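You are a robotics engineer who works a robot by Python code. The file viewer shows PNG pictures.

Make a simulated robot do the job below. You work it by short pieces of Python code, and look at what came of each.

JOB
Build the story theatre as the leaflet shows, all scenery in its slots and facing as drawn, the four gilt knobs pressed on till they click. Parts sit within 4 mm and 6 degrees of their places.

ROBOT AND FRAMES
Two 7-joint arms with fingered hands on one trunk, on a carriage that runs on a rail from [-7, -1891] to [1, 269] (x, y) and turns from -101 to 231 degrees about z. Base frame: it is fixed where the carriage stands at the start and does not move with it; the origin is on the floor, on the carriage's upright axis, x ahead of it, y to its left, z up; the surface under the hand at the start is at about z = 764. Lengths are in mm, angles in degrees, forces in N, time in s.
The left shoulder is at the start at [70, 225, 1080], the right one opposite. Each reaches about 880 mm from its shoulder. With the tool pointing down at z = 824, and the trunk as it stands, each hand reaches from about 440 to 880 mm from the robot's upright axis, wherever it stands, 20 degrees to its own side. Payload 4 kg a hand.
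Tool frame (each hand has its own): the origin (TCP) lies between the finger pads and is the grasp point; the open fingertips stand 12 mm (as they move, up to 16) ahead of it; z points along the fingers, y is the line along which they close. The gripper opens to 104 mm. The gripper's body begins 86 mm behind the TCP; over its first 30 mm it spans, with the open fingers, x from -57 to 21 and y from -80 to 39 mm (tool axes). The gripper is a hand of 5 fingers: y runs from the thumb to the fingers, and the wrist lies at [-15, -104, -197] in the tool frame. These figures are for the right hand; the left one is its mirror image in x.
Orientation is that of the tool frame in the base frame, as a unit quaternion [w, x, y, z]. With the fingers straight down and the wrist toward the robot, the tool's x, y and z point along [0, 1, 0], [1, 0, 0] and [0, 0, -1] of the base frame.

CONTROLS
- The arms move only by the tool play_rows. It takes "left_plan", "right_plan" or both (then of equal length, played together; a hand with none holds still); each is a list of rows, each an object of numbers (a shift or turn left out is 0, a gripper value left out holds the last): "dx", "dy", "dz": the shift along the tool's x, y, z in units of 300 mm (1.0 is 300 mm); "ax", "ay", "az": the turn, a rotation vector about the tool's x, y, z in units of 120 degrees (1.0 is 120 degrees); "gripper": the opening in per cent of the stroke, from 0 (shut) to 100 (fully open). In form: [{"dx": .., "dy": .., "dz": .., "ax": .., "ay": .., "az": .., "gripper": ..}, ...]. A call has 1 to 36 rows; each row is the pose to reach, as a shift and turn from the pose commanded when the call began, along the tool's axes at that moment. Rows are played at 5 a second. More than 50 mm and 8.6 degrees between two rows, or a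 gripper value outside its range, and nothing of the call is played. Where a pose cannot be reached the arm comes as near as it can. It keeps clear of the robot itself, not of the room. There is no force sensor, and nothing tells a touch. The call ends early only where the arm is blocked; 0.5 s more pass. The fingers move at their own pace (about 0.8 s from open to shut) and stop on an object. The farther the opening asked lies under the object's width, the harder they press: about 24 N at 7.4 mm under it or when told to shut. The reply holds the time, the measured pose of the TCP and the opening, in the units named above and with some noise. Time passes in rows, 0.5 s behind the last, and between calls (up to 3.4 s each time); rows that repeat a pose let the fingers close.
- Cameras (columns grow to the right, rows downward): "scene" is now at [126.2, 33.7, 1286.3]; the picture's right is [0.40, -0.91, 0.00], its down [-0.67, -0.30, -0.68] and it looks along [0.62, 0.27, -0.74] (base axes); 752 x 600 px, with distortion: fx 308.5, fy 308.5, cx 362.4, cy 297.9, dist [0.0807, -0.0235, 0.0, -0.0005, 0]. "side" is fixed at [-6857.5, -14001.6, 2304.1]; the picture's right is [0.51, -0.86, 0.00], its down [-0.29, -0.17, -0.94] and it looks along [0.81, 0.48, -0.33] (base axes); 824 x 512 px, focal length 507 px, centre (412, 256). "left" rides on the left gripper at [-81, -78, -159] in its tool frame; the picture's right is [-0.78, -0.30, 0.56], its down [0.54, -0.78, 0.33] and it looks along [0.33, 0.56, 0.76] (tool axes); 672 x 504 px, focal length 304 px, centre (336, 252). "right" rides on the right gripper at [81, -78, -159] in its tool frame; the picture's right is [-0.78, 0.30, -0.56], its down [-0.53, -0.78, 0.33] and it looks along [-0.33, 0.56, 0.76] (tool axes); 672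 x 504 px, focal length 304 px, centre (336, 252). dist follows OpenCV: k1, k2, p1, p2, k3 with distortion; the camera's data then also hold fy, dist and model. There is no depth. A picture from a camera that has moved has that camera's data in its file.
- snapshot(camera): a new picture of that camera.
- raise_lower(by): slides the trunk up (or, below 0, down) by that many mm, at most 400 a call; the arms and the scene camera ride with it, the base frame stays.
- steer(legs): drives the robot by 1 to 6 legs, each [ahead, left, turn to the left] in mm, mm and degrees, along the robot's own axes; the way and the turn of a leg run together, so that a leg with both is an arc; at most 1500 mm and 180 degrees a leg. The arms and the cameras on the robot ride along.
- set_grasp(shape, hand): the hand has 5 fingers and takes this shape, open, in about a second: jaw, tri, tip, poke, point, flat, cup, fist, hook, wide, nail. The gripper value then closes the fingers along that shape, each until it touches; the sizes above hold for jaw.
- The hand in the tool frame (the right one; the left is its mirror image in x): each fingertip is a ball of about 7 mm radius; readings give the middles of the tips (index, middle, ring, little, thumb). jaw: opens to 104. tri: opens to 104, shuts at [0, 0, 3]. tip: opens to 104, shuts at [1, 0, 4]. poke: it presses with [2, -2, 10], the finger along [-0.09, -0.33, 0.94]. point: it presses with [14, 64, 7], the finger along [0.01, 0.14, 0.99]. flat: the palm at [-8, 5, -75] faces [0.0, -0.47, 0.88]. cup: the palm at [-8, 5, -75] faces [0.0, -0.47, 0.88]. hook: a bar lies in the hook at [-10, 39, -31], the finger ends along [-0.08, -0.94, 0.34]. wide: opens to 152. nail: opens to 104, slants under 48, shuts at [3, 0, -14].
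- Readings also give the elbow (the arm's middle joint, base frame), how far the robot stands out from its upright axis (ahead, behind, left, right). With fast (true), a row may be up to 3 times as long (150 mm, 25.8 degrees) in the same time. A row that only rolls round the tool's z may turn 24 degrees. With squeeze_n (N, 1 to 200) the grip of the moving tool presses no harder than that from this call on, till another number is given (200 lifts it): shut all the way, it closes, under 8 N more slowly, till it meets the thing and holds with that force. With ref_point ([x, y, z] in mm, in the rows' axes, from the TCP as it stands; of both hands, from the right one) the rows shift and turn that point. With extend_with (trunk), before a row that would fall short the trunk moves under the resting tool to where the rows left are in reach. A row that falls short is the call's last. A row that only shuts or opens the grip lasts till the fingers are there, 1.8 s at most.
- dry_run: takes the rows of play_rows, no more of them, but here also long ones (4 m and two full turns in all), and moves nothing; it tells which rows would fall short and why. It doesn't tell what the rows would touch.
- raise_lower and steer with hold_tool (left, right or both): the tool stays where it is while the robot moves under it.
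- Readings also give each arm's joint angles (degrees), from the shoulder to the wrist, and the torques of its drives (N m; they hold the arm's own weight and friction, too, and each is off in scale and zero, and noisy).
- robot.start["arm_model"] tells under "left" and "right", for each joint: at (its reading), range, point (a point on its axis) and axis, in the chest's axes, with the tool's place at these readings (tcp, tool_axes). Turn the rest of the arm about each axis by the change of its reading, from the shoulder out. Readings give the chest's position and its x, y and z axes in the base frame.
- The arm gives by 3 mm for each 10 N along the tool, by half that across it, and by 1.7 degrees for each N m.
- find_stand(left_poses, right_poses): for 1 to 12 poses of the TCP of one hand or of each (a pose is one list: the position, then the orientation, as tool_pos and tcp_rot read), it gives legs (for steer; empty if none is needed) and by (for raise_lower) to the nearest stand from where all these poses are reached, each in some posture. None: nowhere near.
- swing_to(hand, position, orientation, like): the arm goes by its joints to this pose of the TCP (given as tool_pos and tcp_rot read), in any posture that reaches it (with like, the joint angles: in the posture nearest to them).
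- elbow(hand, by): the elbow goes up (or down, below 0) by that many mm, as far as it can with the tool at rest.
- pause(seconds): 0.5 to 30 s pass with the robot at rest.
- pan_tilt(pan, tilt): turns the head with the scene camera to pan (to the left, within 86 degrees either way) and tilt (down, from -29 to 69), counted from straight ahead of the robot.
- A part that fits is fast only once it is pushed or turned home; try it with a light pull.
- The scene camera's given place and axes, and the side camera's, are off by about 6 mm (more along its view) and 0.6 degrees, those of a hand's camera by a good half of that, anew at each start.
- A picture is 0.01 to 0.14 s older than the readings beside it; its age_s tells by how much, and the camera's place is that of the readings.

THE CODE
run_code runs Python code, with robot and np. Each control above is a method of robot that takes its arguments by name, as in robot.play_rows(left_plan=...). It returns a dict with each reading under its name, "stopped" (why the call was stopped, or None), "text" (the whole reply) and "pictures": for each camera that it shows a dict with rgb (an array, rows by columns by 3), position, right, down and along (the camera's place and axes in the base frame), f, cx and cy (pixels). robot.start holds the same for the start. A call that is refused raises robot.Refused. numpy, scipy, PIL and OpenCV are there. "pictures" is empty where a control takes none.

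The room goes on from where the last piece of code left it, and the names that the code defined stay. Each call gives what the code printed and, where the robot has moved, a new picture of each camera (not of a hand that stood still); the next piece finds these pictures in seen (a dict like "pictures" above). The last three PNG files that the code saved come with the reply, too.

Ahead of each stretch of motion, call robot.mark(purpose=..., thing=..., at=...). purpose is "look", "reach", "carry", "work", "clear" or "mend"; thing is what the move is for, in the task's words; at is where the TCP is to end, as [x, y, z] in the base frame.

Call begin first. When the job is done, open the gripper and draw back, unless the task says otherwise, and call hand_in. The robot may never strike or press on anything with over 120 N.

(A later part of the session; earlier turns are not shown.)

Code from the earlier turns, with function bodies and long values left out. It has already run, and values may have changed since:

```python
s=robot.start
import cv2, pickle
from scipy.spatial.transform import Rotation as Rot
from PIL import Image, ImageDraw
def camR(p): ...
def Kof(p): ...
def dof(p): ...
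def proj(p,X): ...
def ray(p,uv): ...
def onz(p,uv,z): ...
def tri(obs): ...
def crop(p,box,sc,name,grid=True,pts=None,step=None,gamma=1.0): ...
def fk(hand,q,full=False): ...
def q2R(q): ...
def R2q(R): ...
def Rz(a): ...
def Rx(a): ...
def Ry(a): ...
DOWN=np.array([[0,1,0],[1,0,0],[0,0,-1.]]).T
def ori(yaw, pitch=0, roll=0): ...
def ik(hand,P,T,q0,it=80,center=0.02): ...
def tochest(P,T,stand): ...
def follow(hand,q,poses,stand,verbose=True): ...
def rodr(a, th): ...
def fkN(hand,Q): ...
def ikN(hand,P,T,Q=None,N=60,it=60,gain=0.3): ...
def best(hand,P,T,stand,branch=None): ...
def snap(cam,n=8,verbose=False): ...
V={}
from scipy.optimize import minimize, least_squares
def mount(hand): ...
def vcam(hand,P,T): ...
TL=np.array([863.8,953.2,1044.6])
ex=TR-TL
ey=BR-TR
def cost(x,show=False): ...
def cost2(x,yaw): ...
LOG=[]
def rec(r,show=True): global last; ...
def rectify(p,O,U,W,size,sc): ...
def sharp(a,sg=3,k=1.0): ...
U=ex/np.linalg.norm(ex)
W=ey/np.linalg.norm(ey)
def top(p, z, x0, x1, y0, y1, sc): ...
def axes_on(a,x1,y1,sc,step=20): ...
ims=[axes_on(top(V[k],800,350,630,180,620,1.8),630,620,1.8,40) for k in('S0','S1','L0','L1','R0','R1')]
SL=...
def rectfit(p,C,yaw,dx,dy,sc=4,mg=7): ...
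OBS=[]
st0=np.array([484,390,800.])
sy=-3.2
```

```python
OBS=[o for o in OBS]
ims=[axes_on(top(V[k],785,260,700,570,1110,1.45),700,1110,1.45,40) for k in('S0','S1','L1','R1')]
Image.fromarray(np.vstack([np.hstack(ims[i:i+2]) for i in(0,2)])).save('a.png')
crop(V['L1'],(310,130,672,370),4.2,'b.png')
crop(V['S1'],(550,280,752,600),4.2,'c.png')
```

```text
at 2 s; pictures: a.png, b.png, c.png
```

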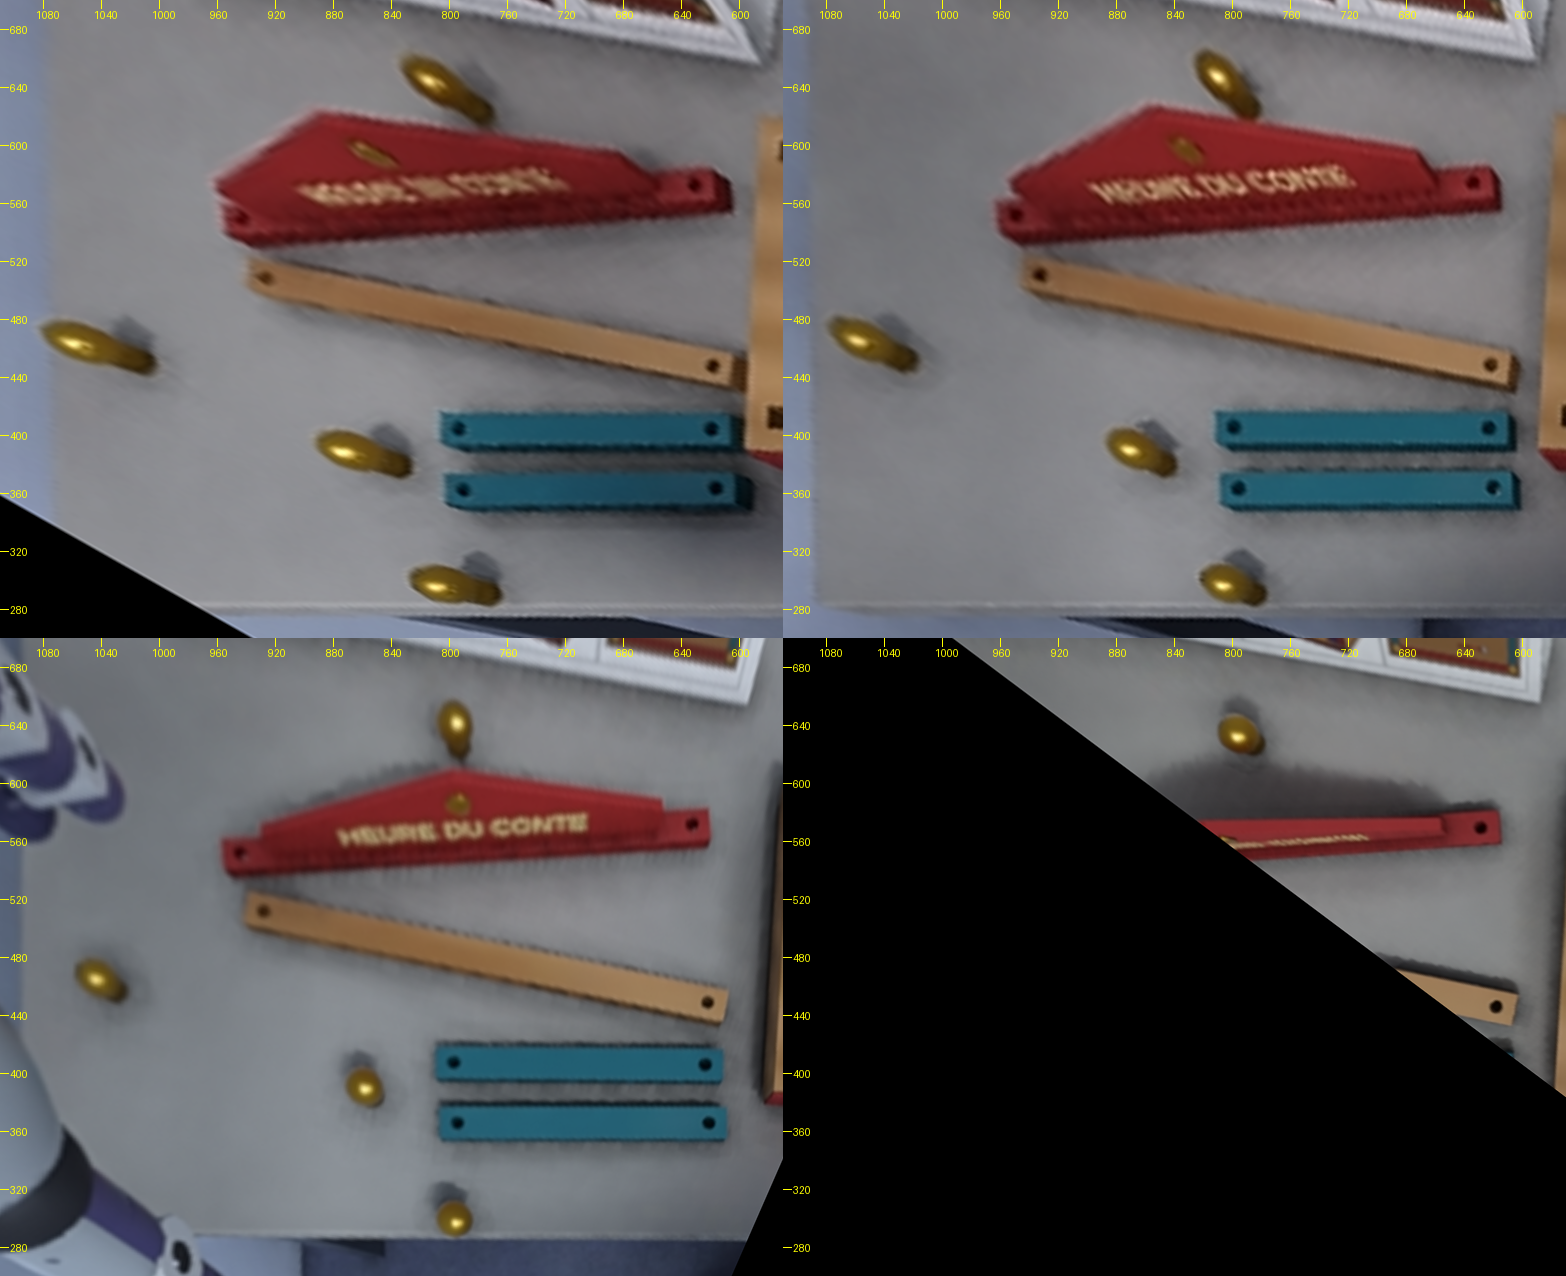

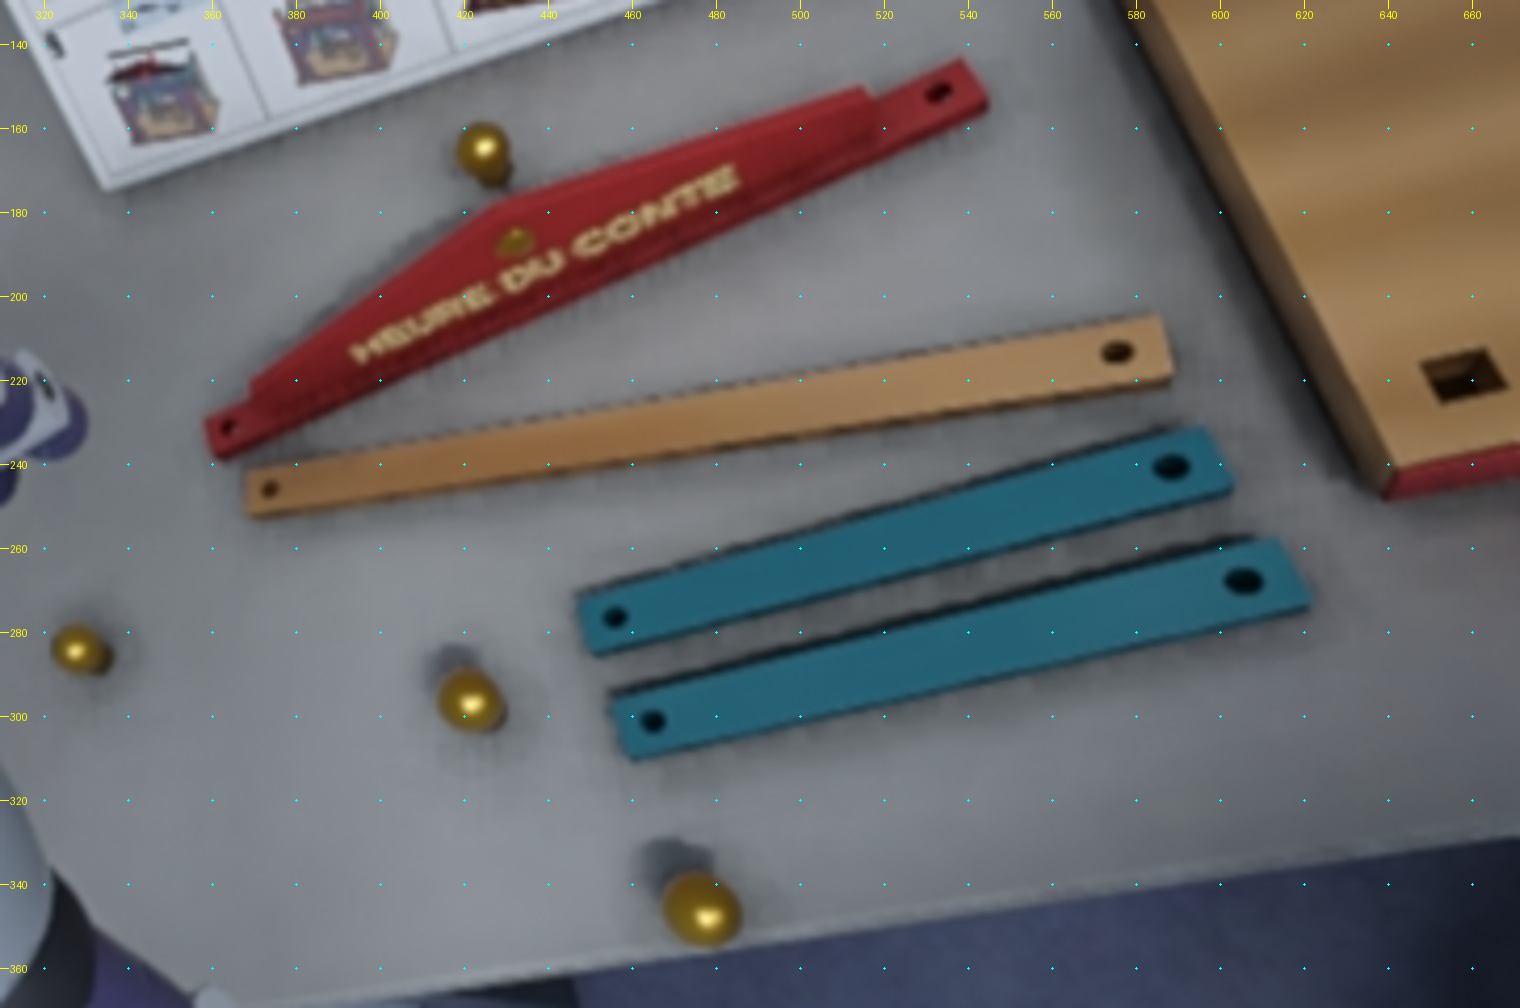

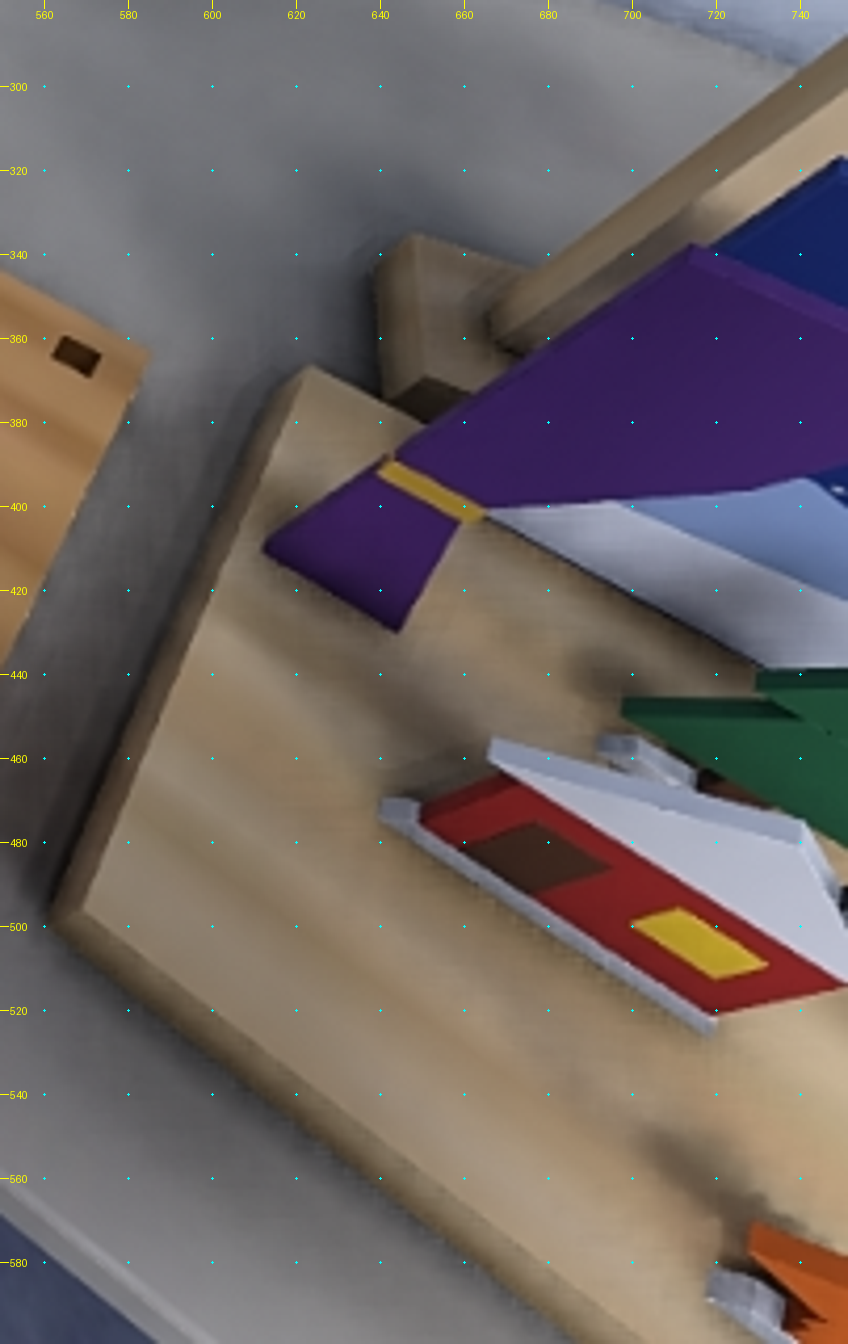

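```python
def blob(p,C,rad=4.3,ch=None,search=7,sc=4):
    C=np.array(C,float);m=rad+search+4
    uv=proj(p,C)[0];H,Wd=p['rgb'].shape[:2]
    if not(4<uv[0]<Wd-4 and 4<uv[1]<H-4):return None
    a=rectify(p,C-[m,m,0],(1,0,0),(0,1,0),(2*m,2*m),sc).astype(np.float32);a=a.max(2) if ch is None else a[...,ch]
    yy,xx=(np.mgrid[:a.shape[0],:a.shape[1]]+.5)/sc-m
    kk=int((rad+3)*sc);ky,kx=np.mgrid[-kk:kk+1,-kk:kk+1]/sc;rr=np.hypot(kx,ky);k=(rr<rad)/np.sum(rr<rad)-((rr>rad+.5)&(rr<rad+3))/np.sum((rr>rad+.5)&(rr<rad+3))
    f=cv2.filter2D(a,-1,k.astype(np.float32));f[np.hypot(xx,yy)>search]=1e9;j,i=np.unravel_index(f.argmin(),f.shape);c=np.array([xx[j,i],yy[j,i]])
    for it in range(3):
        rr=np.hypot(xx-c[0],yy-c[1]);bg=np.median(a[(rr>rad+1)&(rr<rad+3)]);lo=a[rr<rad].min()
        w=np.clip((bg-a)/(bg-lo)-.25,0,.4)*(rr<rad+2);c=np.array([(w*xx).sum(),(w*yy).sum()])/w.sum()
    return C+[c[0],c[1],0]
HO={'hdL':(552,945),'hdR':(572,632),'rbL':(511,929),'rbR':(449,621),'t2L':(407,797),'t2R':(406,623),'t1L':(365,795),'t1R':(365,620)}
use={'S0':HO,'S1':HO,'L1':HO,'L0':['hdL','hdR','rbL','t2L','t1L','t1R'],'R1':['hdR','rbR']}
for k,ns in use.items():
    for n in ns:
        c=blob(V[k],[*HO[n],785]);print(k,n,c[:2],end=' | ');OBS.append((k,n,proj(V[k],c)[0],0.3))
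    print()
for k,n,uv in [('S0','lfTR',(272.7,107)),('L0','lfTR',(247,141)),('R1','lfTR',(364,139)),('S0','lfBR',(256,231)),('L0','lfBR',(344,267)),('R1','lfBR',(205,267)),('L1','lfBR',(540,104)),('S1','lfBR',(415,259.5)),('L1','lfBL',(334.5,174.5)),('S0','lfBL',(161,187)),('S1','lfBL',(318,195)),('R1','lfBL',(25,31)),('L1','lfTL',(266,41)),('S1','lfTL',(350,85.5)),('L0','lfTL',(116,243)),
  ('S0','p1tip',(458,173)),('R0','p1tip',(302,250)),('S0','p2tip',(494.5,172)),('R0','p2tip',(357,275)),('S0','c1TLf',(391,236)),('R0','c1TLf',(86,431.5)),('S1','c1TLf',(712.5,341)),('S0','rkFL',(342,373)),('S1','rkFL',(570,496)),('S1','rkBL',(623,366.5)),('R0','rkBL',(155,327)),('R1','rkBL',(381,469)),('L0','rkBL',(582,137))]:
    OBS.append((k,n,np.array(uv,float),1.0))
V['S0']['cam']='scene'
CAL={c:np.zeros(6) for c in('scene','left','right')}
def corr(p,m=None,e=None):
    m=CAL[p['cam']] if m is None else m
    R=camR(p);pos=p['position']+R@m[:3];R=R@Rot.from_rotvec(np.radians(m[3:])).as_matrix()
    if e is not None: pos=pos+e[:3];R=Rot.from_rotvec(np.radians(e[3:])).as_matrix()@R
    q=dict(p);q.update(position=pos,right=R[:,0],down=R[:,1],along=R[:,2]);return q
def fproj(pos,R,p,X):
    Xc=(X-pos)@R;x=Xc[:,0]/Xc[:,2];y=Xc[:,1]/Xc[:,2]
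    k1,k2,p1,p2,k3=dof(p);r2=x*x+y*y;f=1+k1*r2+k2*r2*r2
    return np.c_[p['f']*(x*f+2*p1*x*y+p2*(r2+2*x*x))+p['cx'],p['f']*(y*f+p1*(r2+2*y*y)+2*p2*x*y)+p['cy']]
PT={};EV={}
def BA(extra=None,verbose=True):
    views=sorted({o[0] for o in OBS});cnt={}
    for o in OBS:cnt.setdefault(o[1],[]).append(o)
    names=[n for n in cnt if len(cnt[n])>=2]
    for n in names:
        if n not in PT:PT[n]=tri([(V[o[0]],o[2]) for o in cnt[n]])[0]
    cams=['scene','left','right'];nv=len(views)
    x0=np.r_[np.concatenate([CAL[c] for c in cams]),np.concatenate([EV.get(v,np.zeros(6)) for v in views]),np.concatenate([PT[n] for n in names])]
    ni={n:i for i,n in enumerate(names)}
    by={v:[o for o in OBS if o[0]==v and o[1] in ni] for v in views}
    dat={v:(np.array([ni[o[1]] for o in by[v]],int),np.array([o[2] for o in by[v]]).reshape(-1,2),np.array([o[3] for o in by[v]]),camR(V[v])) for v in views}
    planes=[[ni[n] for n in names if n.startswith('st_')],[ni[n] for n in names if n in('t1L','t1R','t2L','t2R')],[ni[n] for n in names if n in('rbL','rbR')],[ni[n] for n in names if n in('hdL','hdR')]]
    def f(x,rep=False):
        M=x[:18].reshape(3,6);E=x[18:18+6*nv].reshape(nv,6);X=x[18+6*nv:].reshape(-1,3);out=[]
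        RM=Rot.from_rotvec(np.radians(M[:,3:])).as_matrix();RE=Rot.from_rotvec(np.radians(E[:,3:])).as_matrix()
        for i,v in enumerate(views):
            ci=cams.index(V[v]['cam']);idx,uv,sg,R=dat[v]
            if len(idx)==0:continue
            d=fproj(V[v]['position']+R@M[ci,:3]+E[i,:3],RE[i]@R@RM[ci],V[v],X[idx])-uv
            if rep:print(v,len(idx),'rms',np.sqrt((d**2).mean()).round(2),E[i],[(names[j],np.round(dd,1)) for j,dd,s_ in zip(idx,d,sg) if np.abs(dd).max()>2.5*s_])
            out.append((d/sg[:,None]).ravel())
        out.append((M/np.array([[4,4,6,.45,.45,.45],[2.2,2.2,3.3,.25,.25,.25],[2.2,2.2,3.3,.25,.25,.25]])).ravel())
        out.append((E/np.array([.5,.5,.5,.07,.07,.07])).ravel())
        for pl in planes:
            if pl:out.append((X[pl,2]-X[pl,2].mean())/0.1)
        if extra:out.append(extra(M,X,ni))
        return np.concatenate(out)
    r=least_squares(f,x0,loss='soft_l1',f_scale=2.5,x_scale='jac',max_nfev=40)
    x=r.x;cov=np.linalg.inv(r.jac.T@r.jac);sd=np.sqrt(np.diag(cov))
    for i,c in enumerate(cams):
        CAL[c]=x[6*i:6*i+6]
        if verbose:print(c,CAL[c],'+-',sd[6*i:6*i+6])
    for i,v in enumerate(views):EV[v]=x[18+6*i:24+6*i]
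    for n,i in ni.items():PT[n]=x[18+6*nv+3*i:][:3]
    if verbose:f(x,True);print('sd of st_house',sd[18+6*nv+3*ni['st_house']:][:3])
def C(k): return corr(V[k],e=EV.get(k))
BA()
for n in PT:print(n,PT[n])
```

```text
S0 hdL [549.42 943.1 ] | S0 hdR [572.56 631.07] | S0 rbL [508.28 926.95] | S0 rbR [447.42 618.32] | S0 t2L [404.15 793.56] | S0 t2R [404.02 619.34] | S0 t1L [361.81 790.49] | S0 t1R [363.24 616.27] | 
S1 hdL [551.89 949.53] | S1 hdR [574.16 634.05] | S1 rbL [510.34 932.74] | S1 rbR [448.22 621.88] | S1 t2L [405.27 799.12] | S1 t2R [404.69 623.18] | S1 t1L [363.04 795.86] | S1 t1R [364.05 620.49] | 
L1 hdL [552.02 944.64] | L1 hdR [571.6  632.52] | L1 rbL [511.52 928.1 ] | L1 rbR [448.51 621.87] | L1 t2L [407.14 796.97] | L1 t2R [405.66 623.55] | L1 t1L [365.43 794.38] | L1 t1R [365.42 621.04] | 
L0 hdL [554.85 941.65] | L0 hdR [575.47 627.91] | L0 rbL [514.53 924.76] | L0 t2L [410.3  792.63] | L0 t1L [368.72 790.23] | L0 t1R [368.9  615.65] | 
R1 hdR [568.93 628.68] | R1 rbR [445.61 618.1 ] | 
scene [ 4.49  1.65  2.72 -0.32 -0.2   0.3 ] +- [1.64 1.78 2.12 0.11 0.1  0.1 ]
left [-0.72  1.73 -3.27 -0.15  0.27 -0.16] +- [1.59 1.69 2.24 0.12 0.12 0.1 ]
right [ 1.12 -0.11  2.89  0.17 -0.06 -0.16] +- [1.76 1.74 2.35 0.17 0.16 0.12]
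L0 21 rms 0.24 [-0.21  0.03  0.08 -0.    0.02 -0.01] []
L1 12 rms 0.27 [ 0.1   0.05 -0.04 -0.01 -0.01  0.02] []
R0 5 rms 0.23 [-0.04 -0.17 -0.11 -0.04  0.01  0.  ] []
R1 13 rms 0.59 [ 0.07  0.13  0.09  0.04 -0.01  0.02] [('rkBL', array([2.6, 0.8]))]
S0 27 rms 0.19 [-0.04  0.18  0.05  0.03  0.01  0.  ] []
S1 26 rms 0.38 [ 0.12 -0.22 -0.09 -0.02 -0.   -0.  ] []
sd of st_house [2.3  1.71 2.44]
st_BL [577.82 543.46 797.79]
st_BR [559.25 228.02 797.8 ]
st_FL [401.94 553.48 797.79]
st_FR [383.52 238.23 797.79]
st_back [568.4  385.73 797.8 ]
st_treeL [530.94 465.87 797.8 ]
st_house [526.09 383.04 797.8 ]
st_treeR [521.31 300.23 797.79]
st_moose [483.49 440.69 797.8 ]
st_fox [433.65 341.35 797.79]
st_curtL [399.73 517.59 797.79]
st_curtR [385.54 274.07 797.79]
hdL [550.63 944.44 780.28]
hdR [572.19 629.09 780.28]
rbL [509.84 928.12 780.06]
rbR [447.87 617.88 780.05]
t2L [405.1  795.33 780.15]
t2R [404.32 619.49 780.15]
t1L [362.93 792.71 780.15]
t1R [363.58 616.84 780.15]
lfTR [ 811.13  563.19 1031.65]
lfBR [663.09 589.86 773.22]
lfBL [ 735.1  1001.02  773.39]
lfTL [ 876.85  972.68 1035.14]
p1tip [ 687.48   91.72 1020.22]
p2tip [ 692.87   35.   1028.89]
c1TLf [517.59 154.56 982.9 ]
rkFL [357.63 173.31 793.96]
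rkBL [616.98 155.34 788.15]
at 2 s; pictures: none, as the robot has not moved
```

```python
def sphere_outline(p,Cc,r,n=40):
    d=Cc-p['position'];L=np.linalg.norm(d);d=d/L;a=np.cross(d,[0,0.3,1]);a/=np.linalg.norm(a);b=np.cross(d,a)
    t=np.linspace(0,2*np.pi,n,endpoint=False);rr=r*np.sqrt(1-(r/L)**2)
    return proj(p,Cc-d*r*r/L+rr*(np.cos(t)[:,None]*a+np.sin(t)[:,None]*b))
def dots(p,box,sc,uvs,name=None,gamma=1.0,grid=True,lines=None):
    im=crop(p,box,sc,None,grid=grid,gamma=gamma);d=ImageDraw.Draw(im)
    for u,v in uvs:
        X=(u-box[0]+.5)*sc;Y=(v-box[1]+.5)*sc;d.ellipse([X-1,Y-1,X+1,Y+1],fill=(0,255,0))
    for ln,col in (lines or []):
        d.line([((u-box[0]+.5)*sc,(v-box[1]+.5)*sc) for u,v in ln],fill=col)
    if name:im.save(name)
    return im
def tipsW(r,h): return np.array(r[h+'_tool_pos'])+np.array(r[h+'_fingertips'])@q2R(r[h+'_tcp_rot']).T
def grid_save(ims,name,cols):
    w=max(i.size[0] for i in ims);h=max(i.size[1] for i in ims);rows=(len(ims)+cols-1)//cols
    G_=Image.new('RGB',(w*cols,h*rows))
    for i,im in enumerate(ims):G_.paste(im,(w*(i%cols),h*(i//cols)))
    G_.save(name)
ims=[]
for k,h,boxes in [('R0','right',[(330,200,400,270),(270,365,340,435)]),('L0','left',[(272,200,342,270),(332,365,402,435)]),('S0','right',[(450,105,520,175)]),('S0','left',[(150,80,220,150)])]:
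    uv=np.vstack([sphere_outline(C(k),t,7) for t in tipsW(s,h)])
    for b in boxes:ims.append(dots(V[k],b,7,uv,gamma=.7))
grid_save(ims,'a.png',3)
```

```text
at 2 s; pictures: a.png
```

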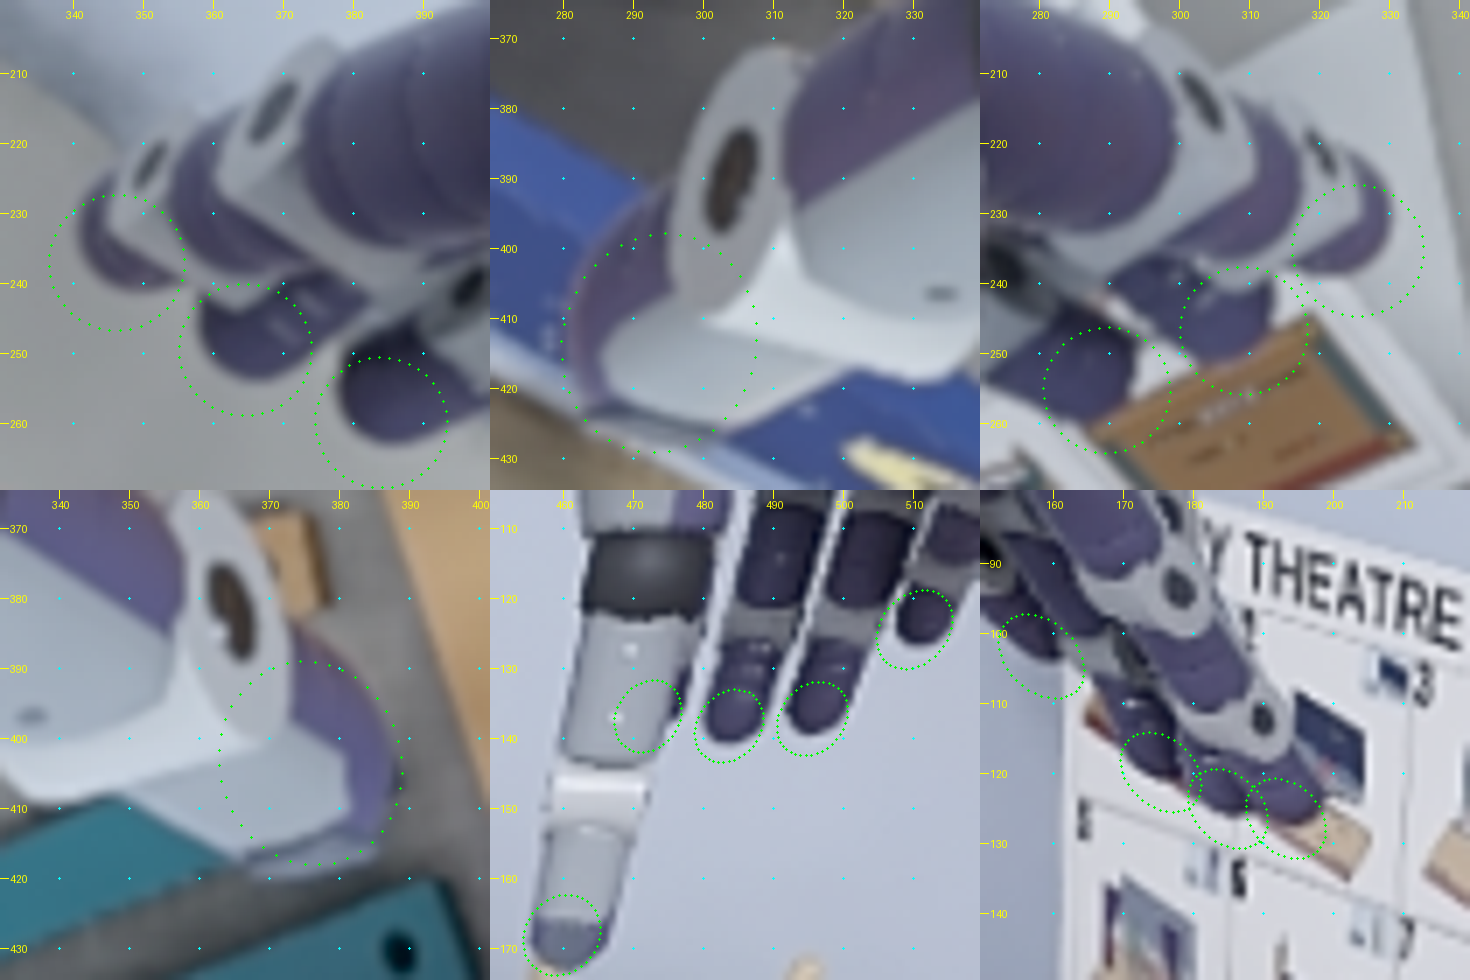

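```python
crop(V['S0'],(380,200,480,330),8,'a.png',gamma=.8);crop(V['S0'],(530,245,650,385),8,'b.png',gamma=.8)
grid_save([crop(V['R0'],(150,315,240,385),8,None,gamma=.7),crop(V['R0'],(355,434,445,504),8,None,gamma=.7),crop(V['R0'],(75,395,165,465),8,None,gamma=.7),crop(V['R0'],(160,430,250,500),8,None,gamma=.7)],'c.png',2)
```

```text
at 2 s; pictures: a.png, b.png, c.png
```

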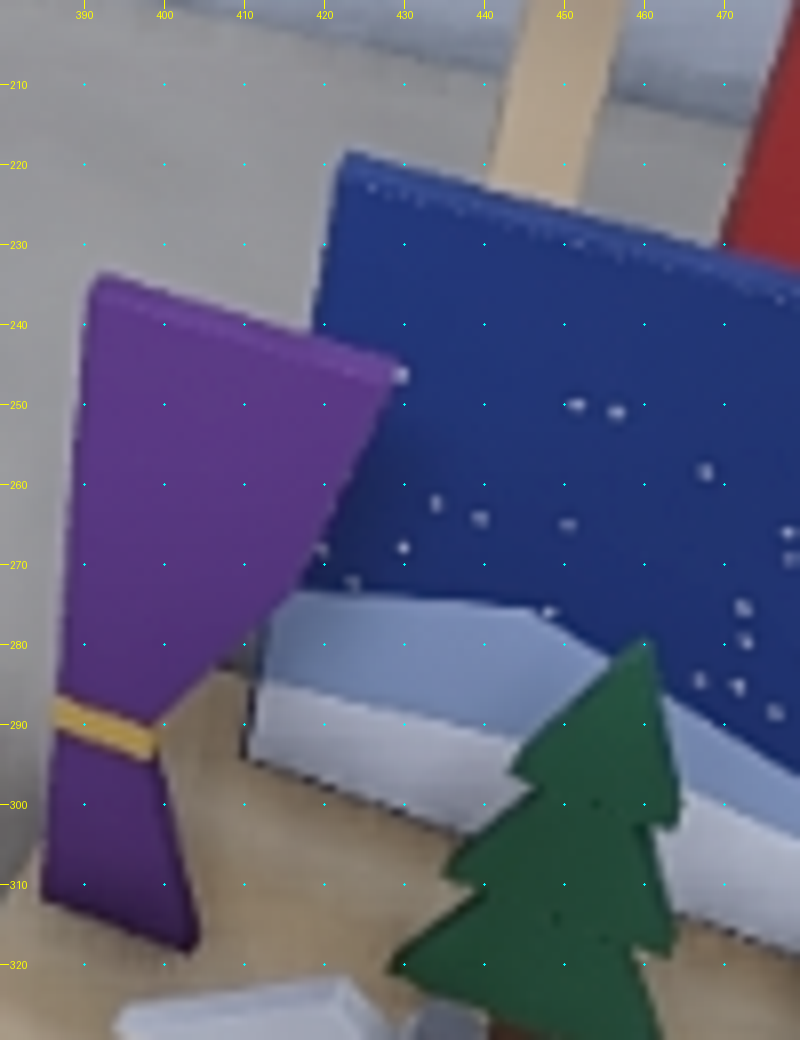

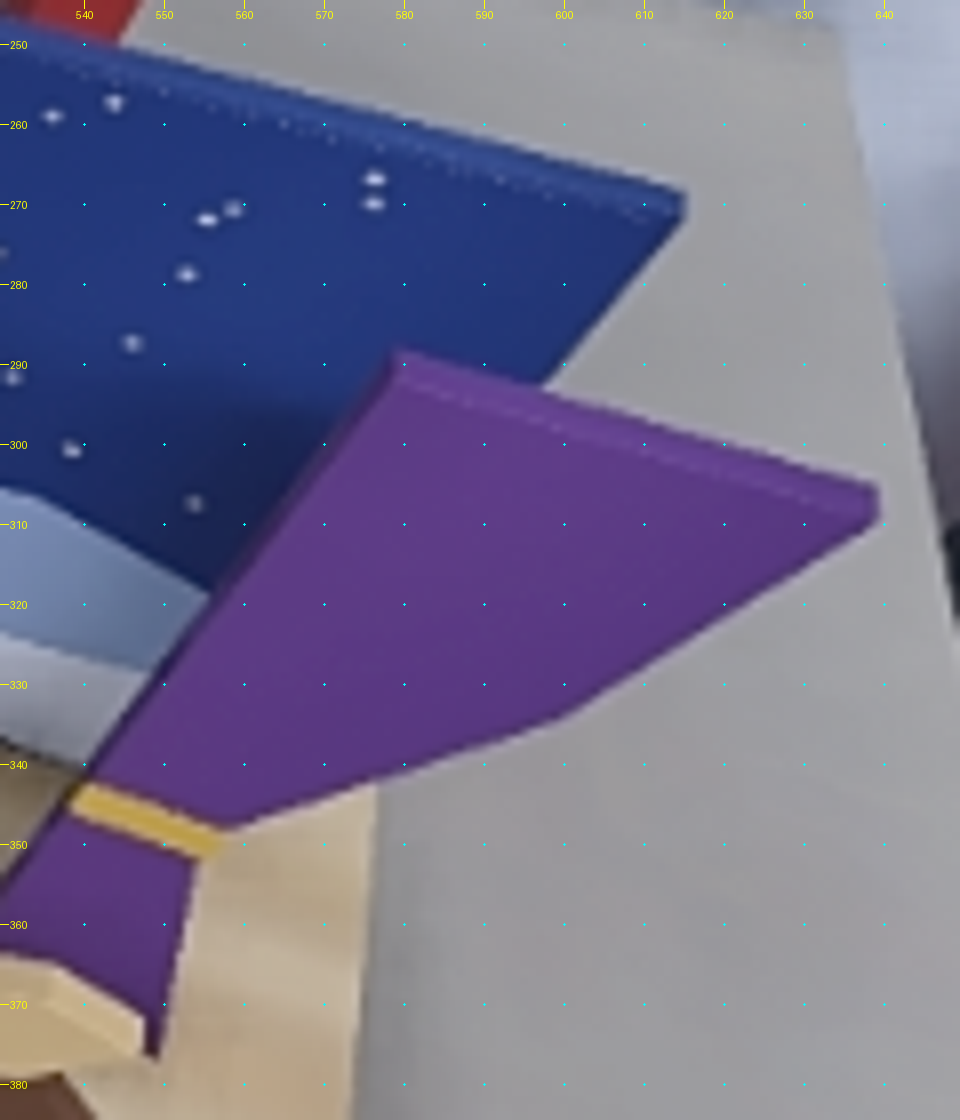

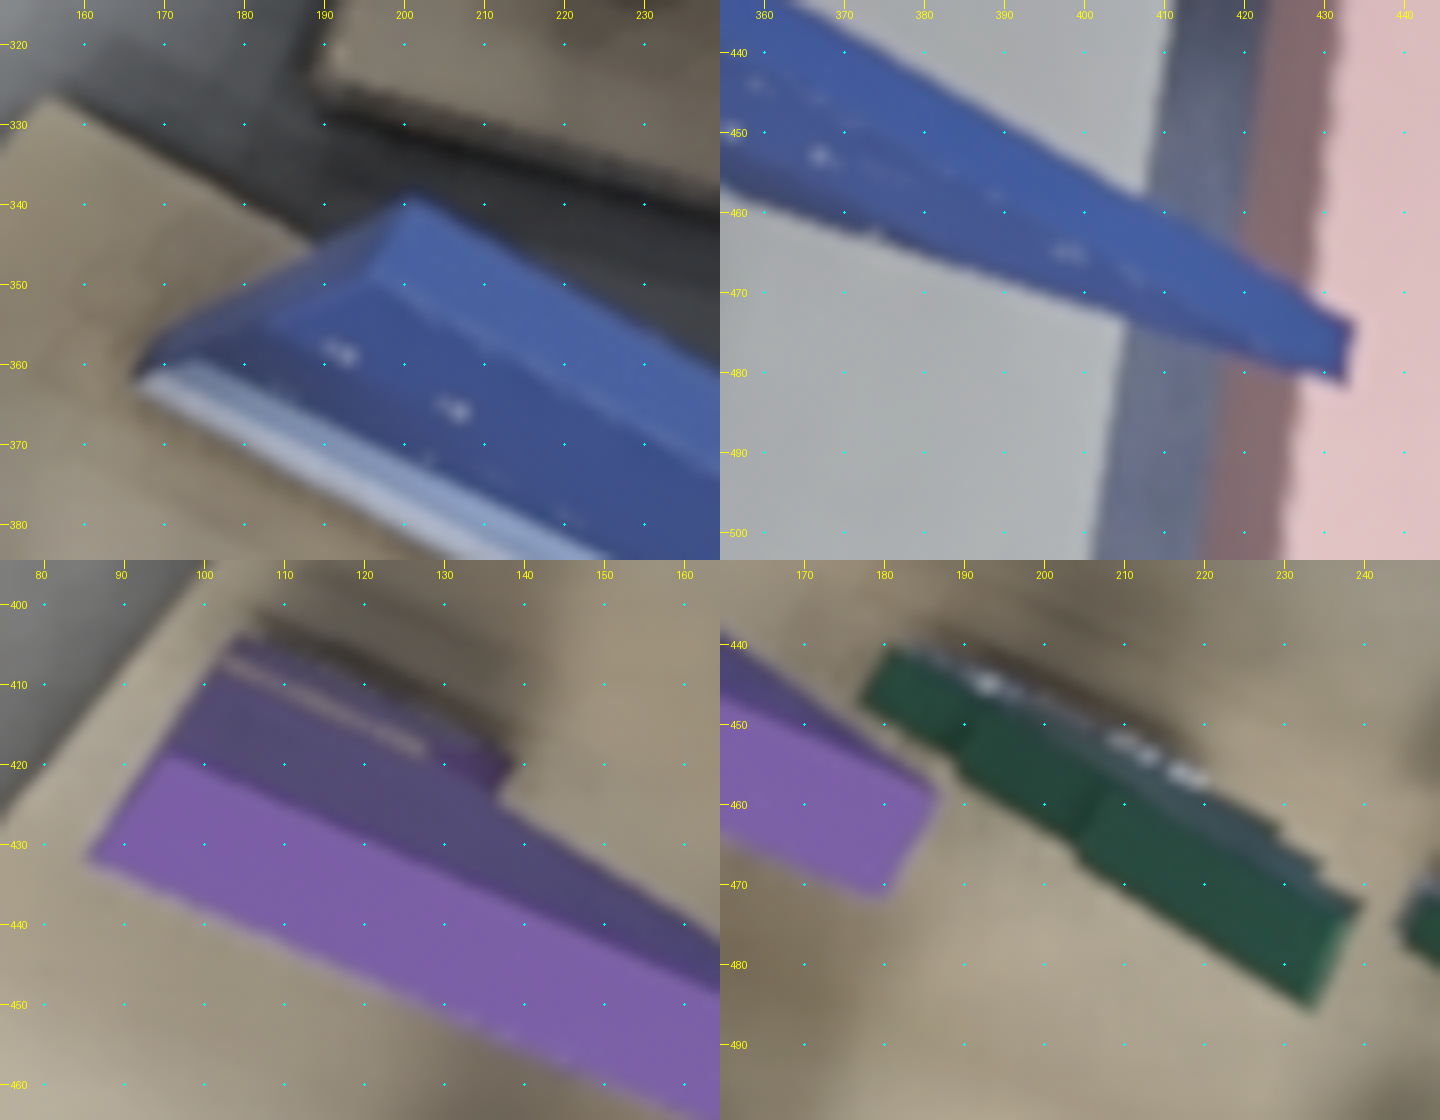

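```python
def add(L,sg=0.6):
    for k,n,uv in L:
        for o in [o for o in OBS if o[0]==k and o[1]==n]:
            OBS[:]=[x for x in OBS if x is not o]
        OBS.append((k,n,np.array(uv,float),sg))
add([('S0','bTLb',(422.7,218.2)),('R0','bTLb',(201,338.3)),('S0','bTRb',(615.3,268)),('R0','bTRb',(434,473.5)),('S0','bTRf',(615.3,271.7)),('R0','bTRf',(432.7,481.8)),('S0','bBLf',(409.8,294.3)),('R0','bBLf',(166,362)),
('S0','c1TLf',(390.6,235.7)),('R0','c1TLf',(85.3,431.8)),('S0','c1TLb',(392,233.3)),('R0','c1TLb',(94.5,418.7)),('S1','c1TLb',(714.5,337.2)),('S0','c1TRb',(429.6,244.5)),('R0','c1TRb',(186.8,458.5)),('S0','c1BLf',(384.5,312)),('S1','c1BLf',(612,411)),('S0','c1BRf',(403.5,319)),('S1','c1BRf',(644.5,430)),
('S0','t1tipb',(460.6,279)),('R0','t1tipb',(239.7,472.6)),('S0','t1Lf',(427.5,320.7)),('R0','t1Lf',(177,447.3)),('S1','t1Lf',(697.5,450.3)),('S0','star1',(451.5,250)),('R0','star1',(193,359)),('S0','star2',(456.5,251)),('R0','star2',(207,366))])
OBS[:]=[o for o in OBS if o[1] not in('star1','star2','rkBL')]
BA()
for n in PT:
    if n[0] in 'bcp' or n.startswith('t1') or n.startswith('rk') or n=='st_house':print(n,PT[n])
print(onz(C('S0'),[(342,373),(566,485)],794))
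```

```text
scene [ 4.41  1.77  3.01 -0.32 -0.21  0.29] +- [1.6  1.73 2.09 0.11 0.1  0.1 ]
left [-0.77  1.92 -3.12 -0.15  0.27 -0.16] +- [1.59 1.68 2.23 0.12 0.12 0.1 ]
right [ 1.38 -0.09  2.91  0.19 -0.11 -0.14] +- [1.75 1.72 2.33 0.16 0.14 0.11]
L0 20 rms 0.13 [-0.21  0.03  0.07 -0.    0.02 -0.02] []
L1 12 rms 0.26 [ 0.1   0.05 -0.03 -0.01 -0.01  0.03] []
R0 12 rms 0.15 [-0.07 -0.16  0.02 -0.04  0.01  0.01] []
R1 12 rms 0.25 [ 0.1   0.11 -0.03  0.05 -0.    0.01] []
S0 37 rms 0.19 [-0.03  0.16  0.01  0.04  0.01 -0.  ] []
S1 29 rms 0.28 [ 0.1  -0.21 -0.04 -0.03 -0.01  0.  ] []
sd of st_house [2.29 1.71 2.44]
st_house [526.1  383.29 797.65]
t1L [362.88 792.95 779.99]
t1R [363.56 617.07 779.99]
p1tip [ 687.73   91.71 1019.97]
p2tip [ 693.     35.02 1028.77]
c1TLf [517.34 154.81 983.23]
rkFL [357.72 173.54 793.78]
rkBL [616.98 155.34 788.15]
bTLb [593.57 123.08 977.55]
bTRb [ 573.4  -156.93  977.26]
bTRf [ 565.89 -156.78  976.71]
bBLf [585.59 122.35 792.93]
c1TLb [524.59 154.51 983.58]
c1TRb [520.53  91.41 983.13]
c1BLf [516.56 154.73 794.58]
c1BRf [514.91 113.3  793.9 ]
t1tipb [518.27  32.01 933.84]
t1Lf [511.45  65.37 815.17]
[[ 357.7   173.49  794.  ]
 [ 333.05 -173.58  794.  ]]
at 2 s; pictures: none, as the robot has not moved
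```

```python
RY=-4.1;ru=Rz(RY)@[1,0,0];rv=Rz(RY)@[0,1,0];RO=np.array([579.8,-16.7,793.8])
def front(p,O,v,v0,v1,z0,z1,sc,step=10,gamma=1):
    a=rectify(p,O+v*v1+[0,0,z1],-v,(0,0,-1),(v1-v0,z1-z0),sc)
    if gamma!=1:a=(255*(a/255.)**gamma).astype(np.uint8)
    im=Image.fromarray(a);d=ImageDraw.Draw(im)
    for y in range(int(np.ceil(v0/step))*step,int(v1)+1,step):
        X=(v1-y)*sc;d.line([X,0,X,6],fill=(255,255,0))
        if y%(2*step)==0:d.text((X-8,7),str(y),fill=(255,255,0))
        for z in range(int(np.ceil(z0/step))*step,int(z1)+1,step):
            Y=(z1-z)*sc;d.point([X,Y],fill=(0,255,255));d.point([X+1,Y],fill=(0,255,255))
    for z in range(int(np.ceil(z0/step))*step,int(z1)+1,step):
        Y=(z1-z)*sc;d.line([0,Y,6,Y],fill=(255,255,0));d.text((8,Y-5),str(z),fill=(255,255,0))
    return im
def rk(X): return Rz(RY).T@(np.array(X)-RO)
for n in('c1TLf','c1TLb','c1TRb','c1BLf','c1BRf','t1tipb','t1Lf','bTLb','bTRb','bBLf'):print(n,rk(PT[n]))
for n,uv in [('house L',(394.5,347)),('house R',(436,365.5)),('moose L',(472.5,382.5)),('moose R',(517,401)),('fox L',(427,401)),('fox R',(458.5,416.5))]:print(n,rk(onz(C('S0'),uv,793.8)[0]))
front(C('S0'),RO-74.6*ru,rv,-190,180,-10,200,4,gamma=.8).save('a.png')
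front(C('S0'),RO-142*ru,rv,-140,140,-10,100,5,gamma=.8).save('b.png')
front(C('S0'),RO-212*ru,rv,-70,70,-10,60,8,gamma=.8).save('c.png')
```

```text
c1TLf [-74.56 166.61 189.43]
c1TLb [-67.31 166.82 189.78]
c1TRb [-66.85 103.6  189.33]
c1BLf [-75.34 166.47   0.78]
c1BRf [-74.02 125.03   0.1 ]
t1tipb [-64.86  44.19 140.04]
t1Lf [-74.05  76.97  21.37]
bTLb [  3.74 140.41 183.75]
bTRb [   3.64 -140.33  183.46]
bBLf [ -4.16 139.1   -0.87]
house L [-143.52  114.17    0.  ]
house R [-144.62   33.81    0.  ]
moose L [-146.68  -30.36    0.  ]
moose R [-144.98 -100.      0.  ]
fox L [-213.59   26.02    0.  ]
fox R [-213.97  -25.38    0.  ]
at 2 s; pictures: a.png, b.png, c.png
```

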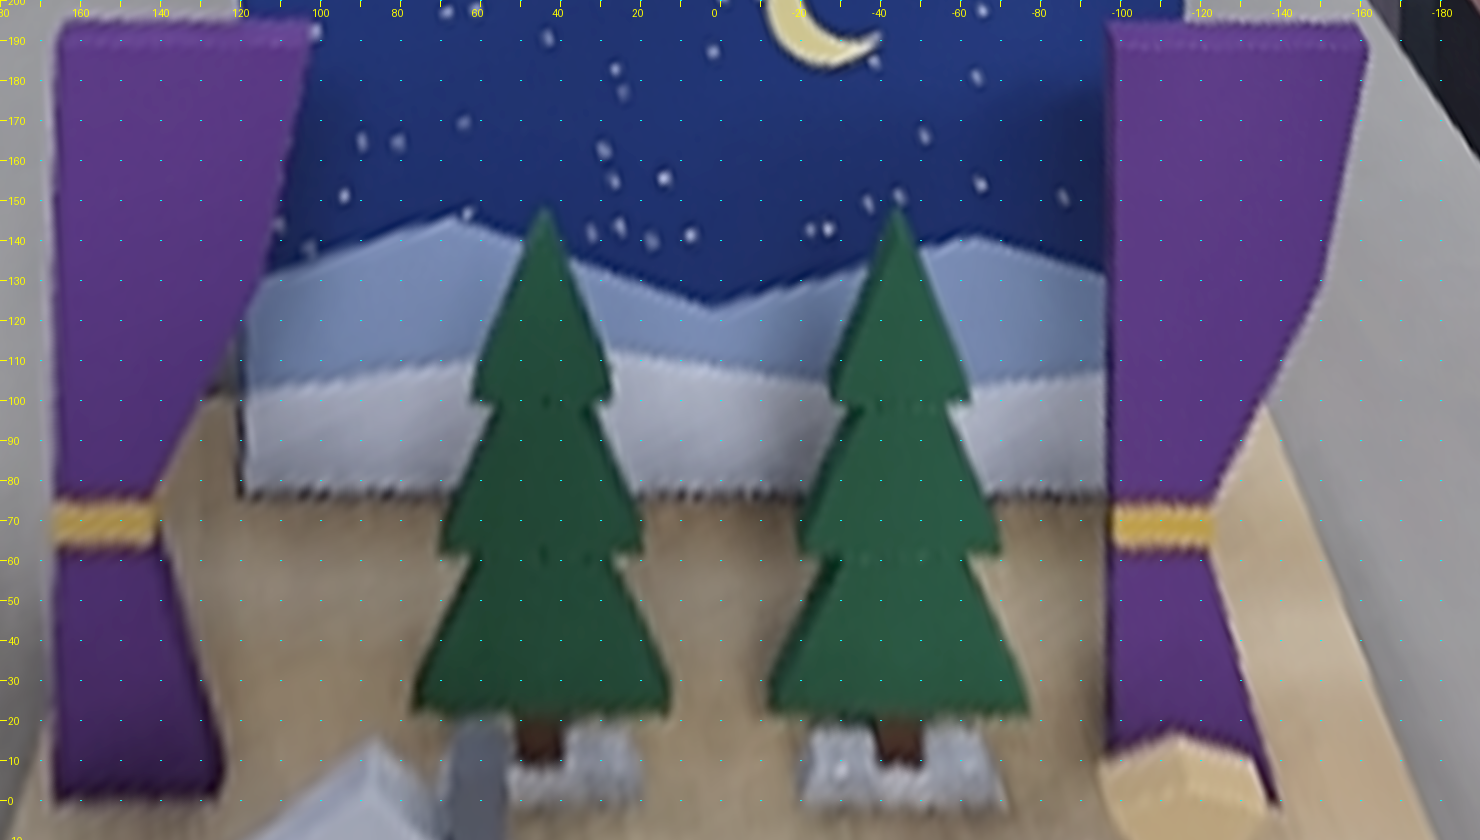

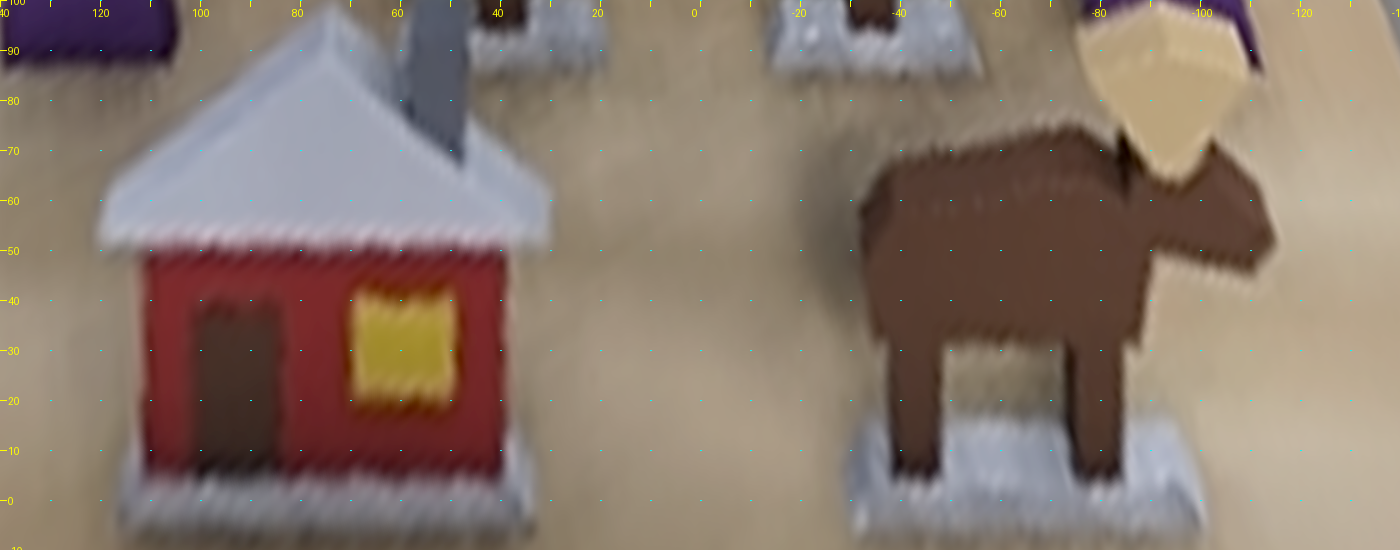

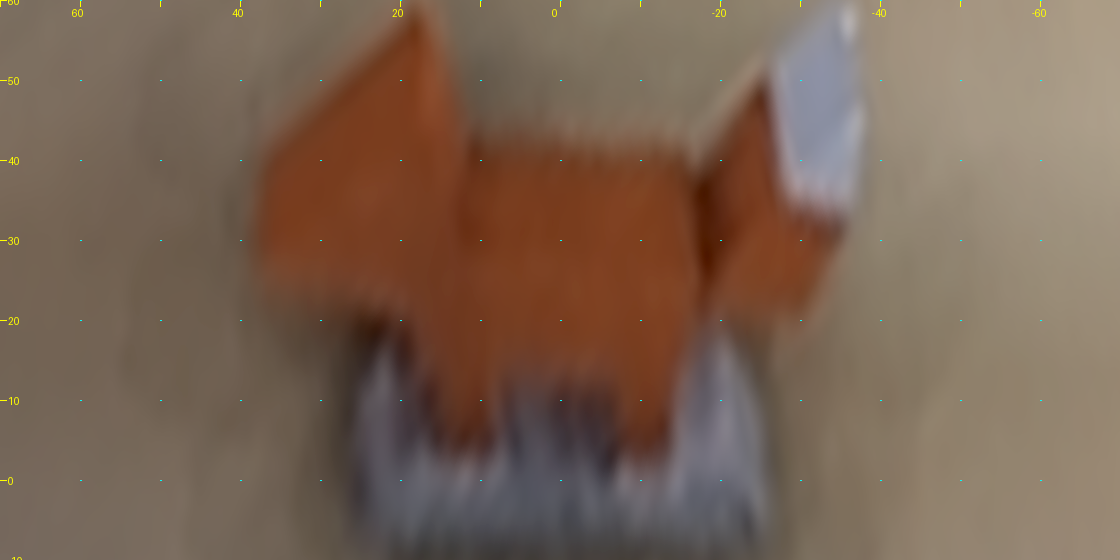

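```python
def eul(T):
    # T = Rz(yaw) DOWN Rx(-pitch) Ry(roll)
    a=Rot.from_matrix(DOWN.T@T).as_euler('ZXY',degrees=True);return np.array([-a[0],-a[1],a[2]])
assert np.allclose(eul(ori(20,10,-30)),[20,10,-30])
CMD={'right':np.array([580.6,498.2,1086.3,14.72,0,0]),'left':np.array([293.2,817.6,1113.3,14.72,0,0])}
GR={'right':100.,'left':100.}
for h,c in(('right','R1'),('left','L1')):
    print(h,eul(q2R(last[h+'_tcp_rot'])),last[h+'_tool_pos'],Rz(14.73)@fk(h,last[h+'_joint angles'])[0]+[1,263.5,1080])
def traj(hand,wps,win=2.0):
    # wps: (pose6, grip or None, mm per row[, deg per row])
    cur=np.r_[CMD[hand],GR[hand]];ts=[0];xs=[cur]
    for w in wps:
        x=np.r_[np.array(w[0],float),xs[-1][6] if w[1] is None else w[1]];v=w[2];va=w[3] if len(w)>3 else 8.0
        d=x-xs[-1];ang=max(np.degrees(Rot.from_matrix(ori(*x[3:6])@ori(*xs[-1][3:6]).T).magnitude()),np.linalg.norm(d[3:6]))
        ts.append(ts[-1]+max(np.linalg.norm(d[:3])/v,ang/va,abs(d[6])/25,1e-3));xs.append(x)
    xs=np.array(xs);n=max(1,int(np.ceil(ts[-1]+win-1e-6)));k=(ts[-1]+win)/n
    out=[]
    for i in range(1,n+1):
        tt=i*k-np.linspace(0,win,21);out.append([np.interp(tt,ts,xs[:,j]).mean() for j in range(7)])
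    return np.array(out)
def torows(hand,X):
    P0=CMD[hand][:3];T0=ori(*CMD[hand][3:]);rows=[]
    for x in X:
        d=T0.T@(x[:3]-P0)/300;a=np.degrees(Rot.from_matrix(T0.T@ori(*x[3:6])).as_rotvec())/120
        rows.append(dict(dx=float(d[0]),dy=float(d[1]),dz=float(d[2]),ax=float(a[0]),ay=float(a[1]),az=float(a[2]),gripper=float(np.clip(x[6],0,100))))
    return rows
def meas(r,h):
    e=eul(q2R(r[h+'_tcp_rot']));e[0]=CMD[h][3]+(e[0]-CMD[h][3]+180)%360-180
    return np.r_[r[h+'_tool_pos'],e]
def report(r,hands):
    for h in hands:
        m=meas(r,h);print(h,'t',r['time_s'],'cmd',CMD[h],'\n  meas-cmd',m-CMD[h],'open',r[h+'_opening'],'q',r[h+'_joint angles'],'\n  tq',r[h+'_joint torques'],'chest z',r['chest position'][2],'elbow',r[h+'_elbow'],'\n  tips',r[h+'_fingertips'])
    if r['stopped']:print('STOPPED',r['stopped'],r['text'])
def dry(**X):
    n=max(len(x) for x in X.values());X={h:np.vstack([x,np.tile(x[-1],(n-len(x),1))]) for h,x in X.items()}
    idx=np.unique(np.linspace(0,n-1,min(n,36)).round().astype(int))
    r=robot.dry_run(**{h+'_plan':torows(h,x[idx]) for h,x in X.items()});print(n,'rows:',r['text']);return r
def play(quiet=False,sq=None,**X):
    n=max(len(x) for x in X.values());X={h:np.vstack([x,np.tile(x[-1],(n-len(x),1))]) for h,x in X.items()}
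    assert n<=36,n
    kw={h+'_plan':torows(h,x) for h,x in X.items()}
    if sq is not None:kw['squeeze_n']=sq
    r=rec(robot.play_rows(**kw),False)
    for h,x in X.items():CMD[h]=x[-1][:6].copy();GR[h]=x[-1][6]
    LOG[-1]['cmd']={h:CMD[h].copy() for h in CMD}
    if not quiet or r['stopped']:report(r,X.keys())
    return r
def g(mm): return mm/104*100
bx,by=RO[:2]
X=traj('right',[([bx,by+120,1060,-4.1,0,0],g(50),46),([bx,by,1020,-4.1,0,0],g(44),40),([bx,by,1000,-4.1,0,0],None,20)])
r=dry(right=X);print({k:v for k,v in r.items() if k!='text'})
```

```text
right [14.7   0.07 -0.09] [580.6, 498.3, 1086.1] [ 581.66  495.64 1086.3 ]
left [14.7   0.07 -0.09] [293.7, 817.0, 1113.2] [ 294.29  815.45 1113.86]
15 rows: every row is in reach
right fingertips at the last pose, as now bent (base frame): [[638.0, -15.0, 996.0], [638.0, -32.0, 995.0], [637.0, -49.0, 999.0], [634.0, -64.0, 1018.0], [521.0, -13.0, 997.0]]
{'stopped': None, 'every row is in reach': '', 'right fingertips at the last pose, as now bent (base frame)': [[638.0, -15.0, 996.0], [638.0, -32.0, 995.0], [637.0, -49.0, 999.0], [634.0, -64.0, 1018.0], [521.0, -13.0, 997.0]], 'pictures': {}}
at 2 s; pictures: scene, side
```

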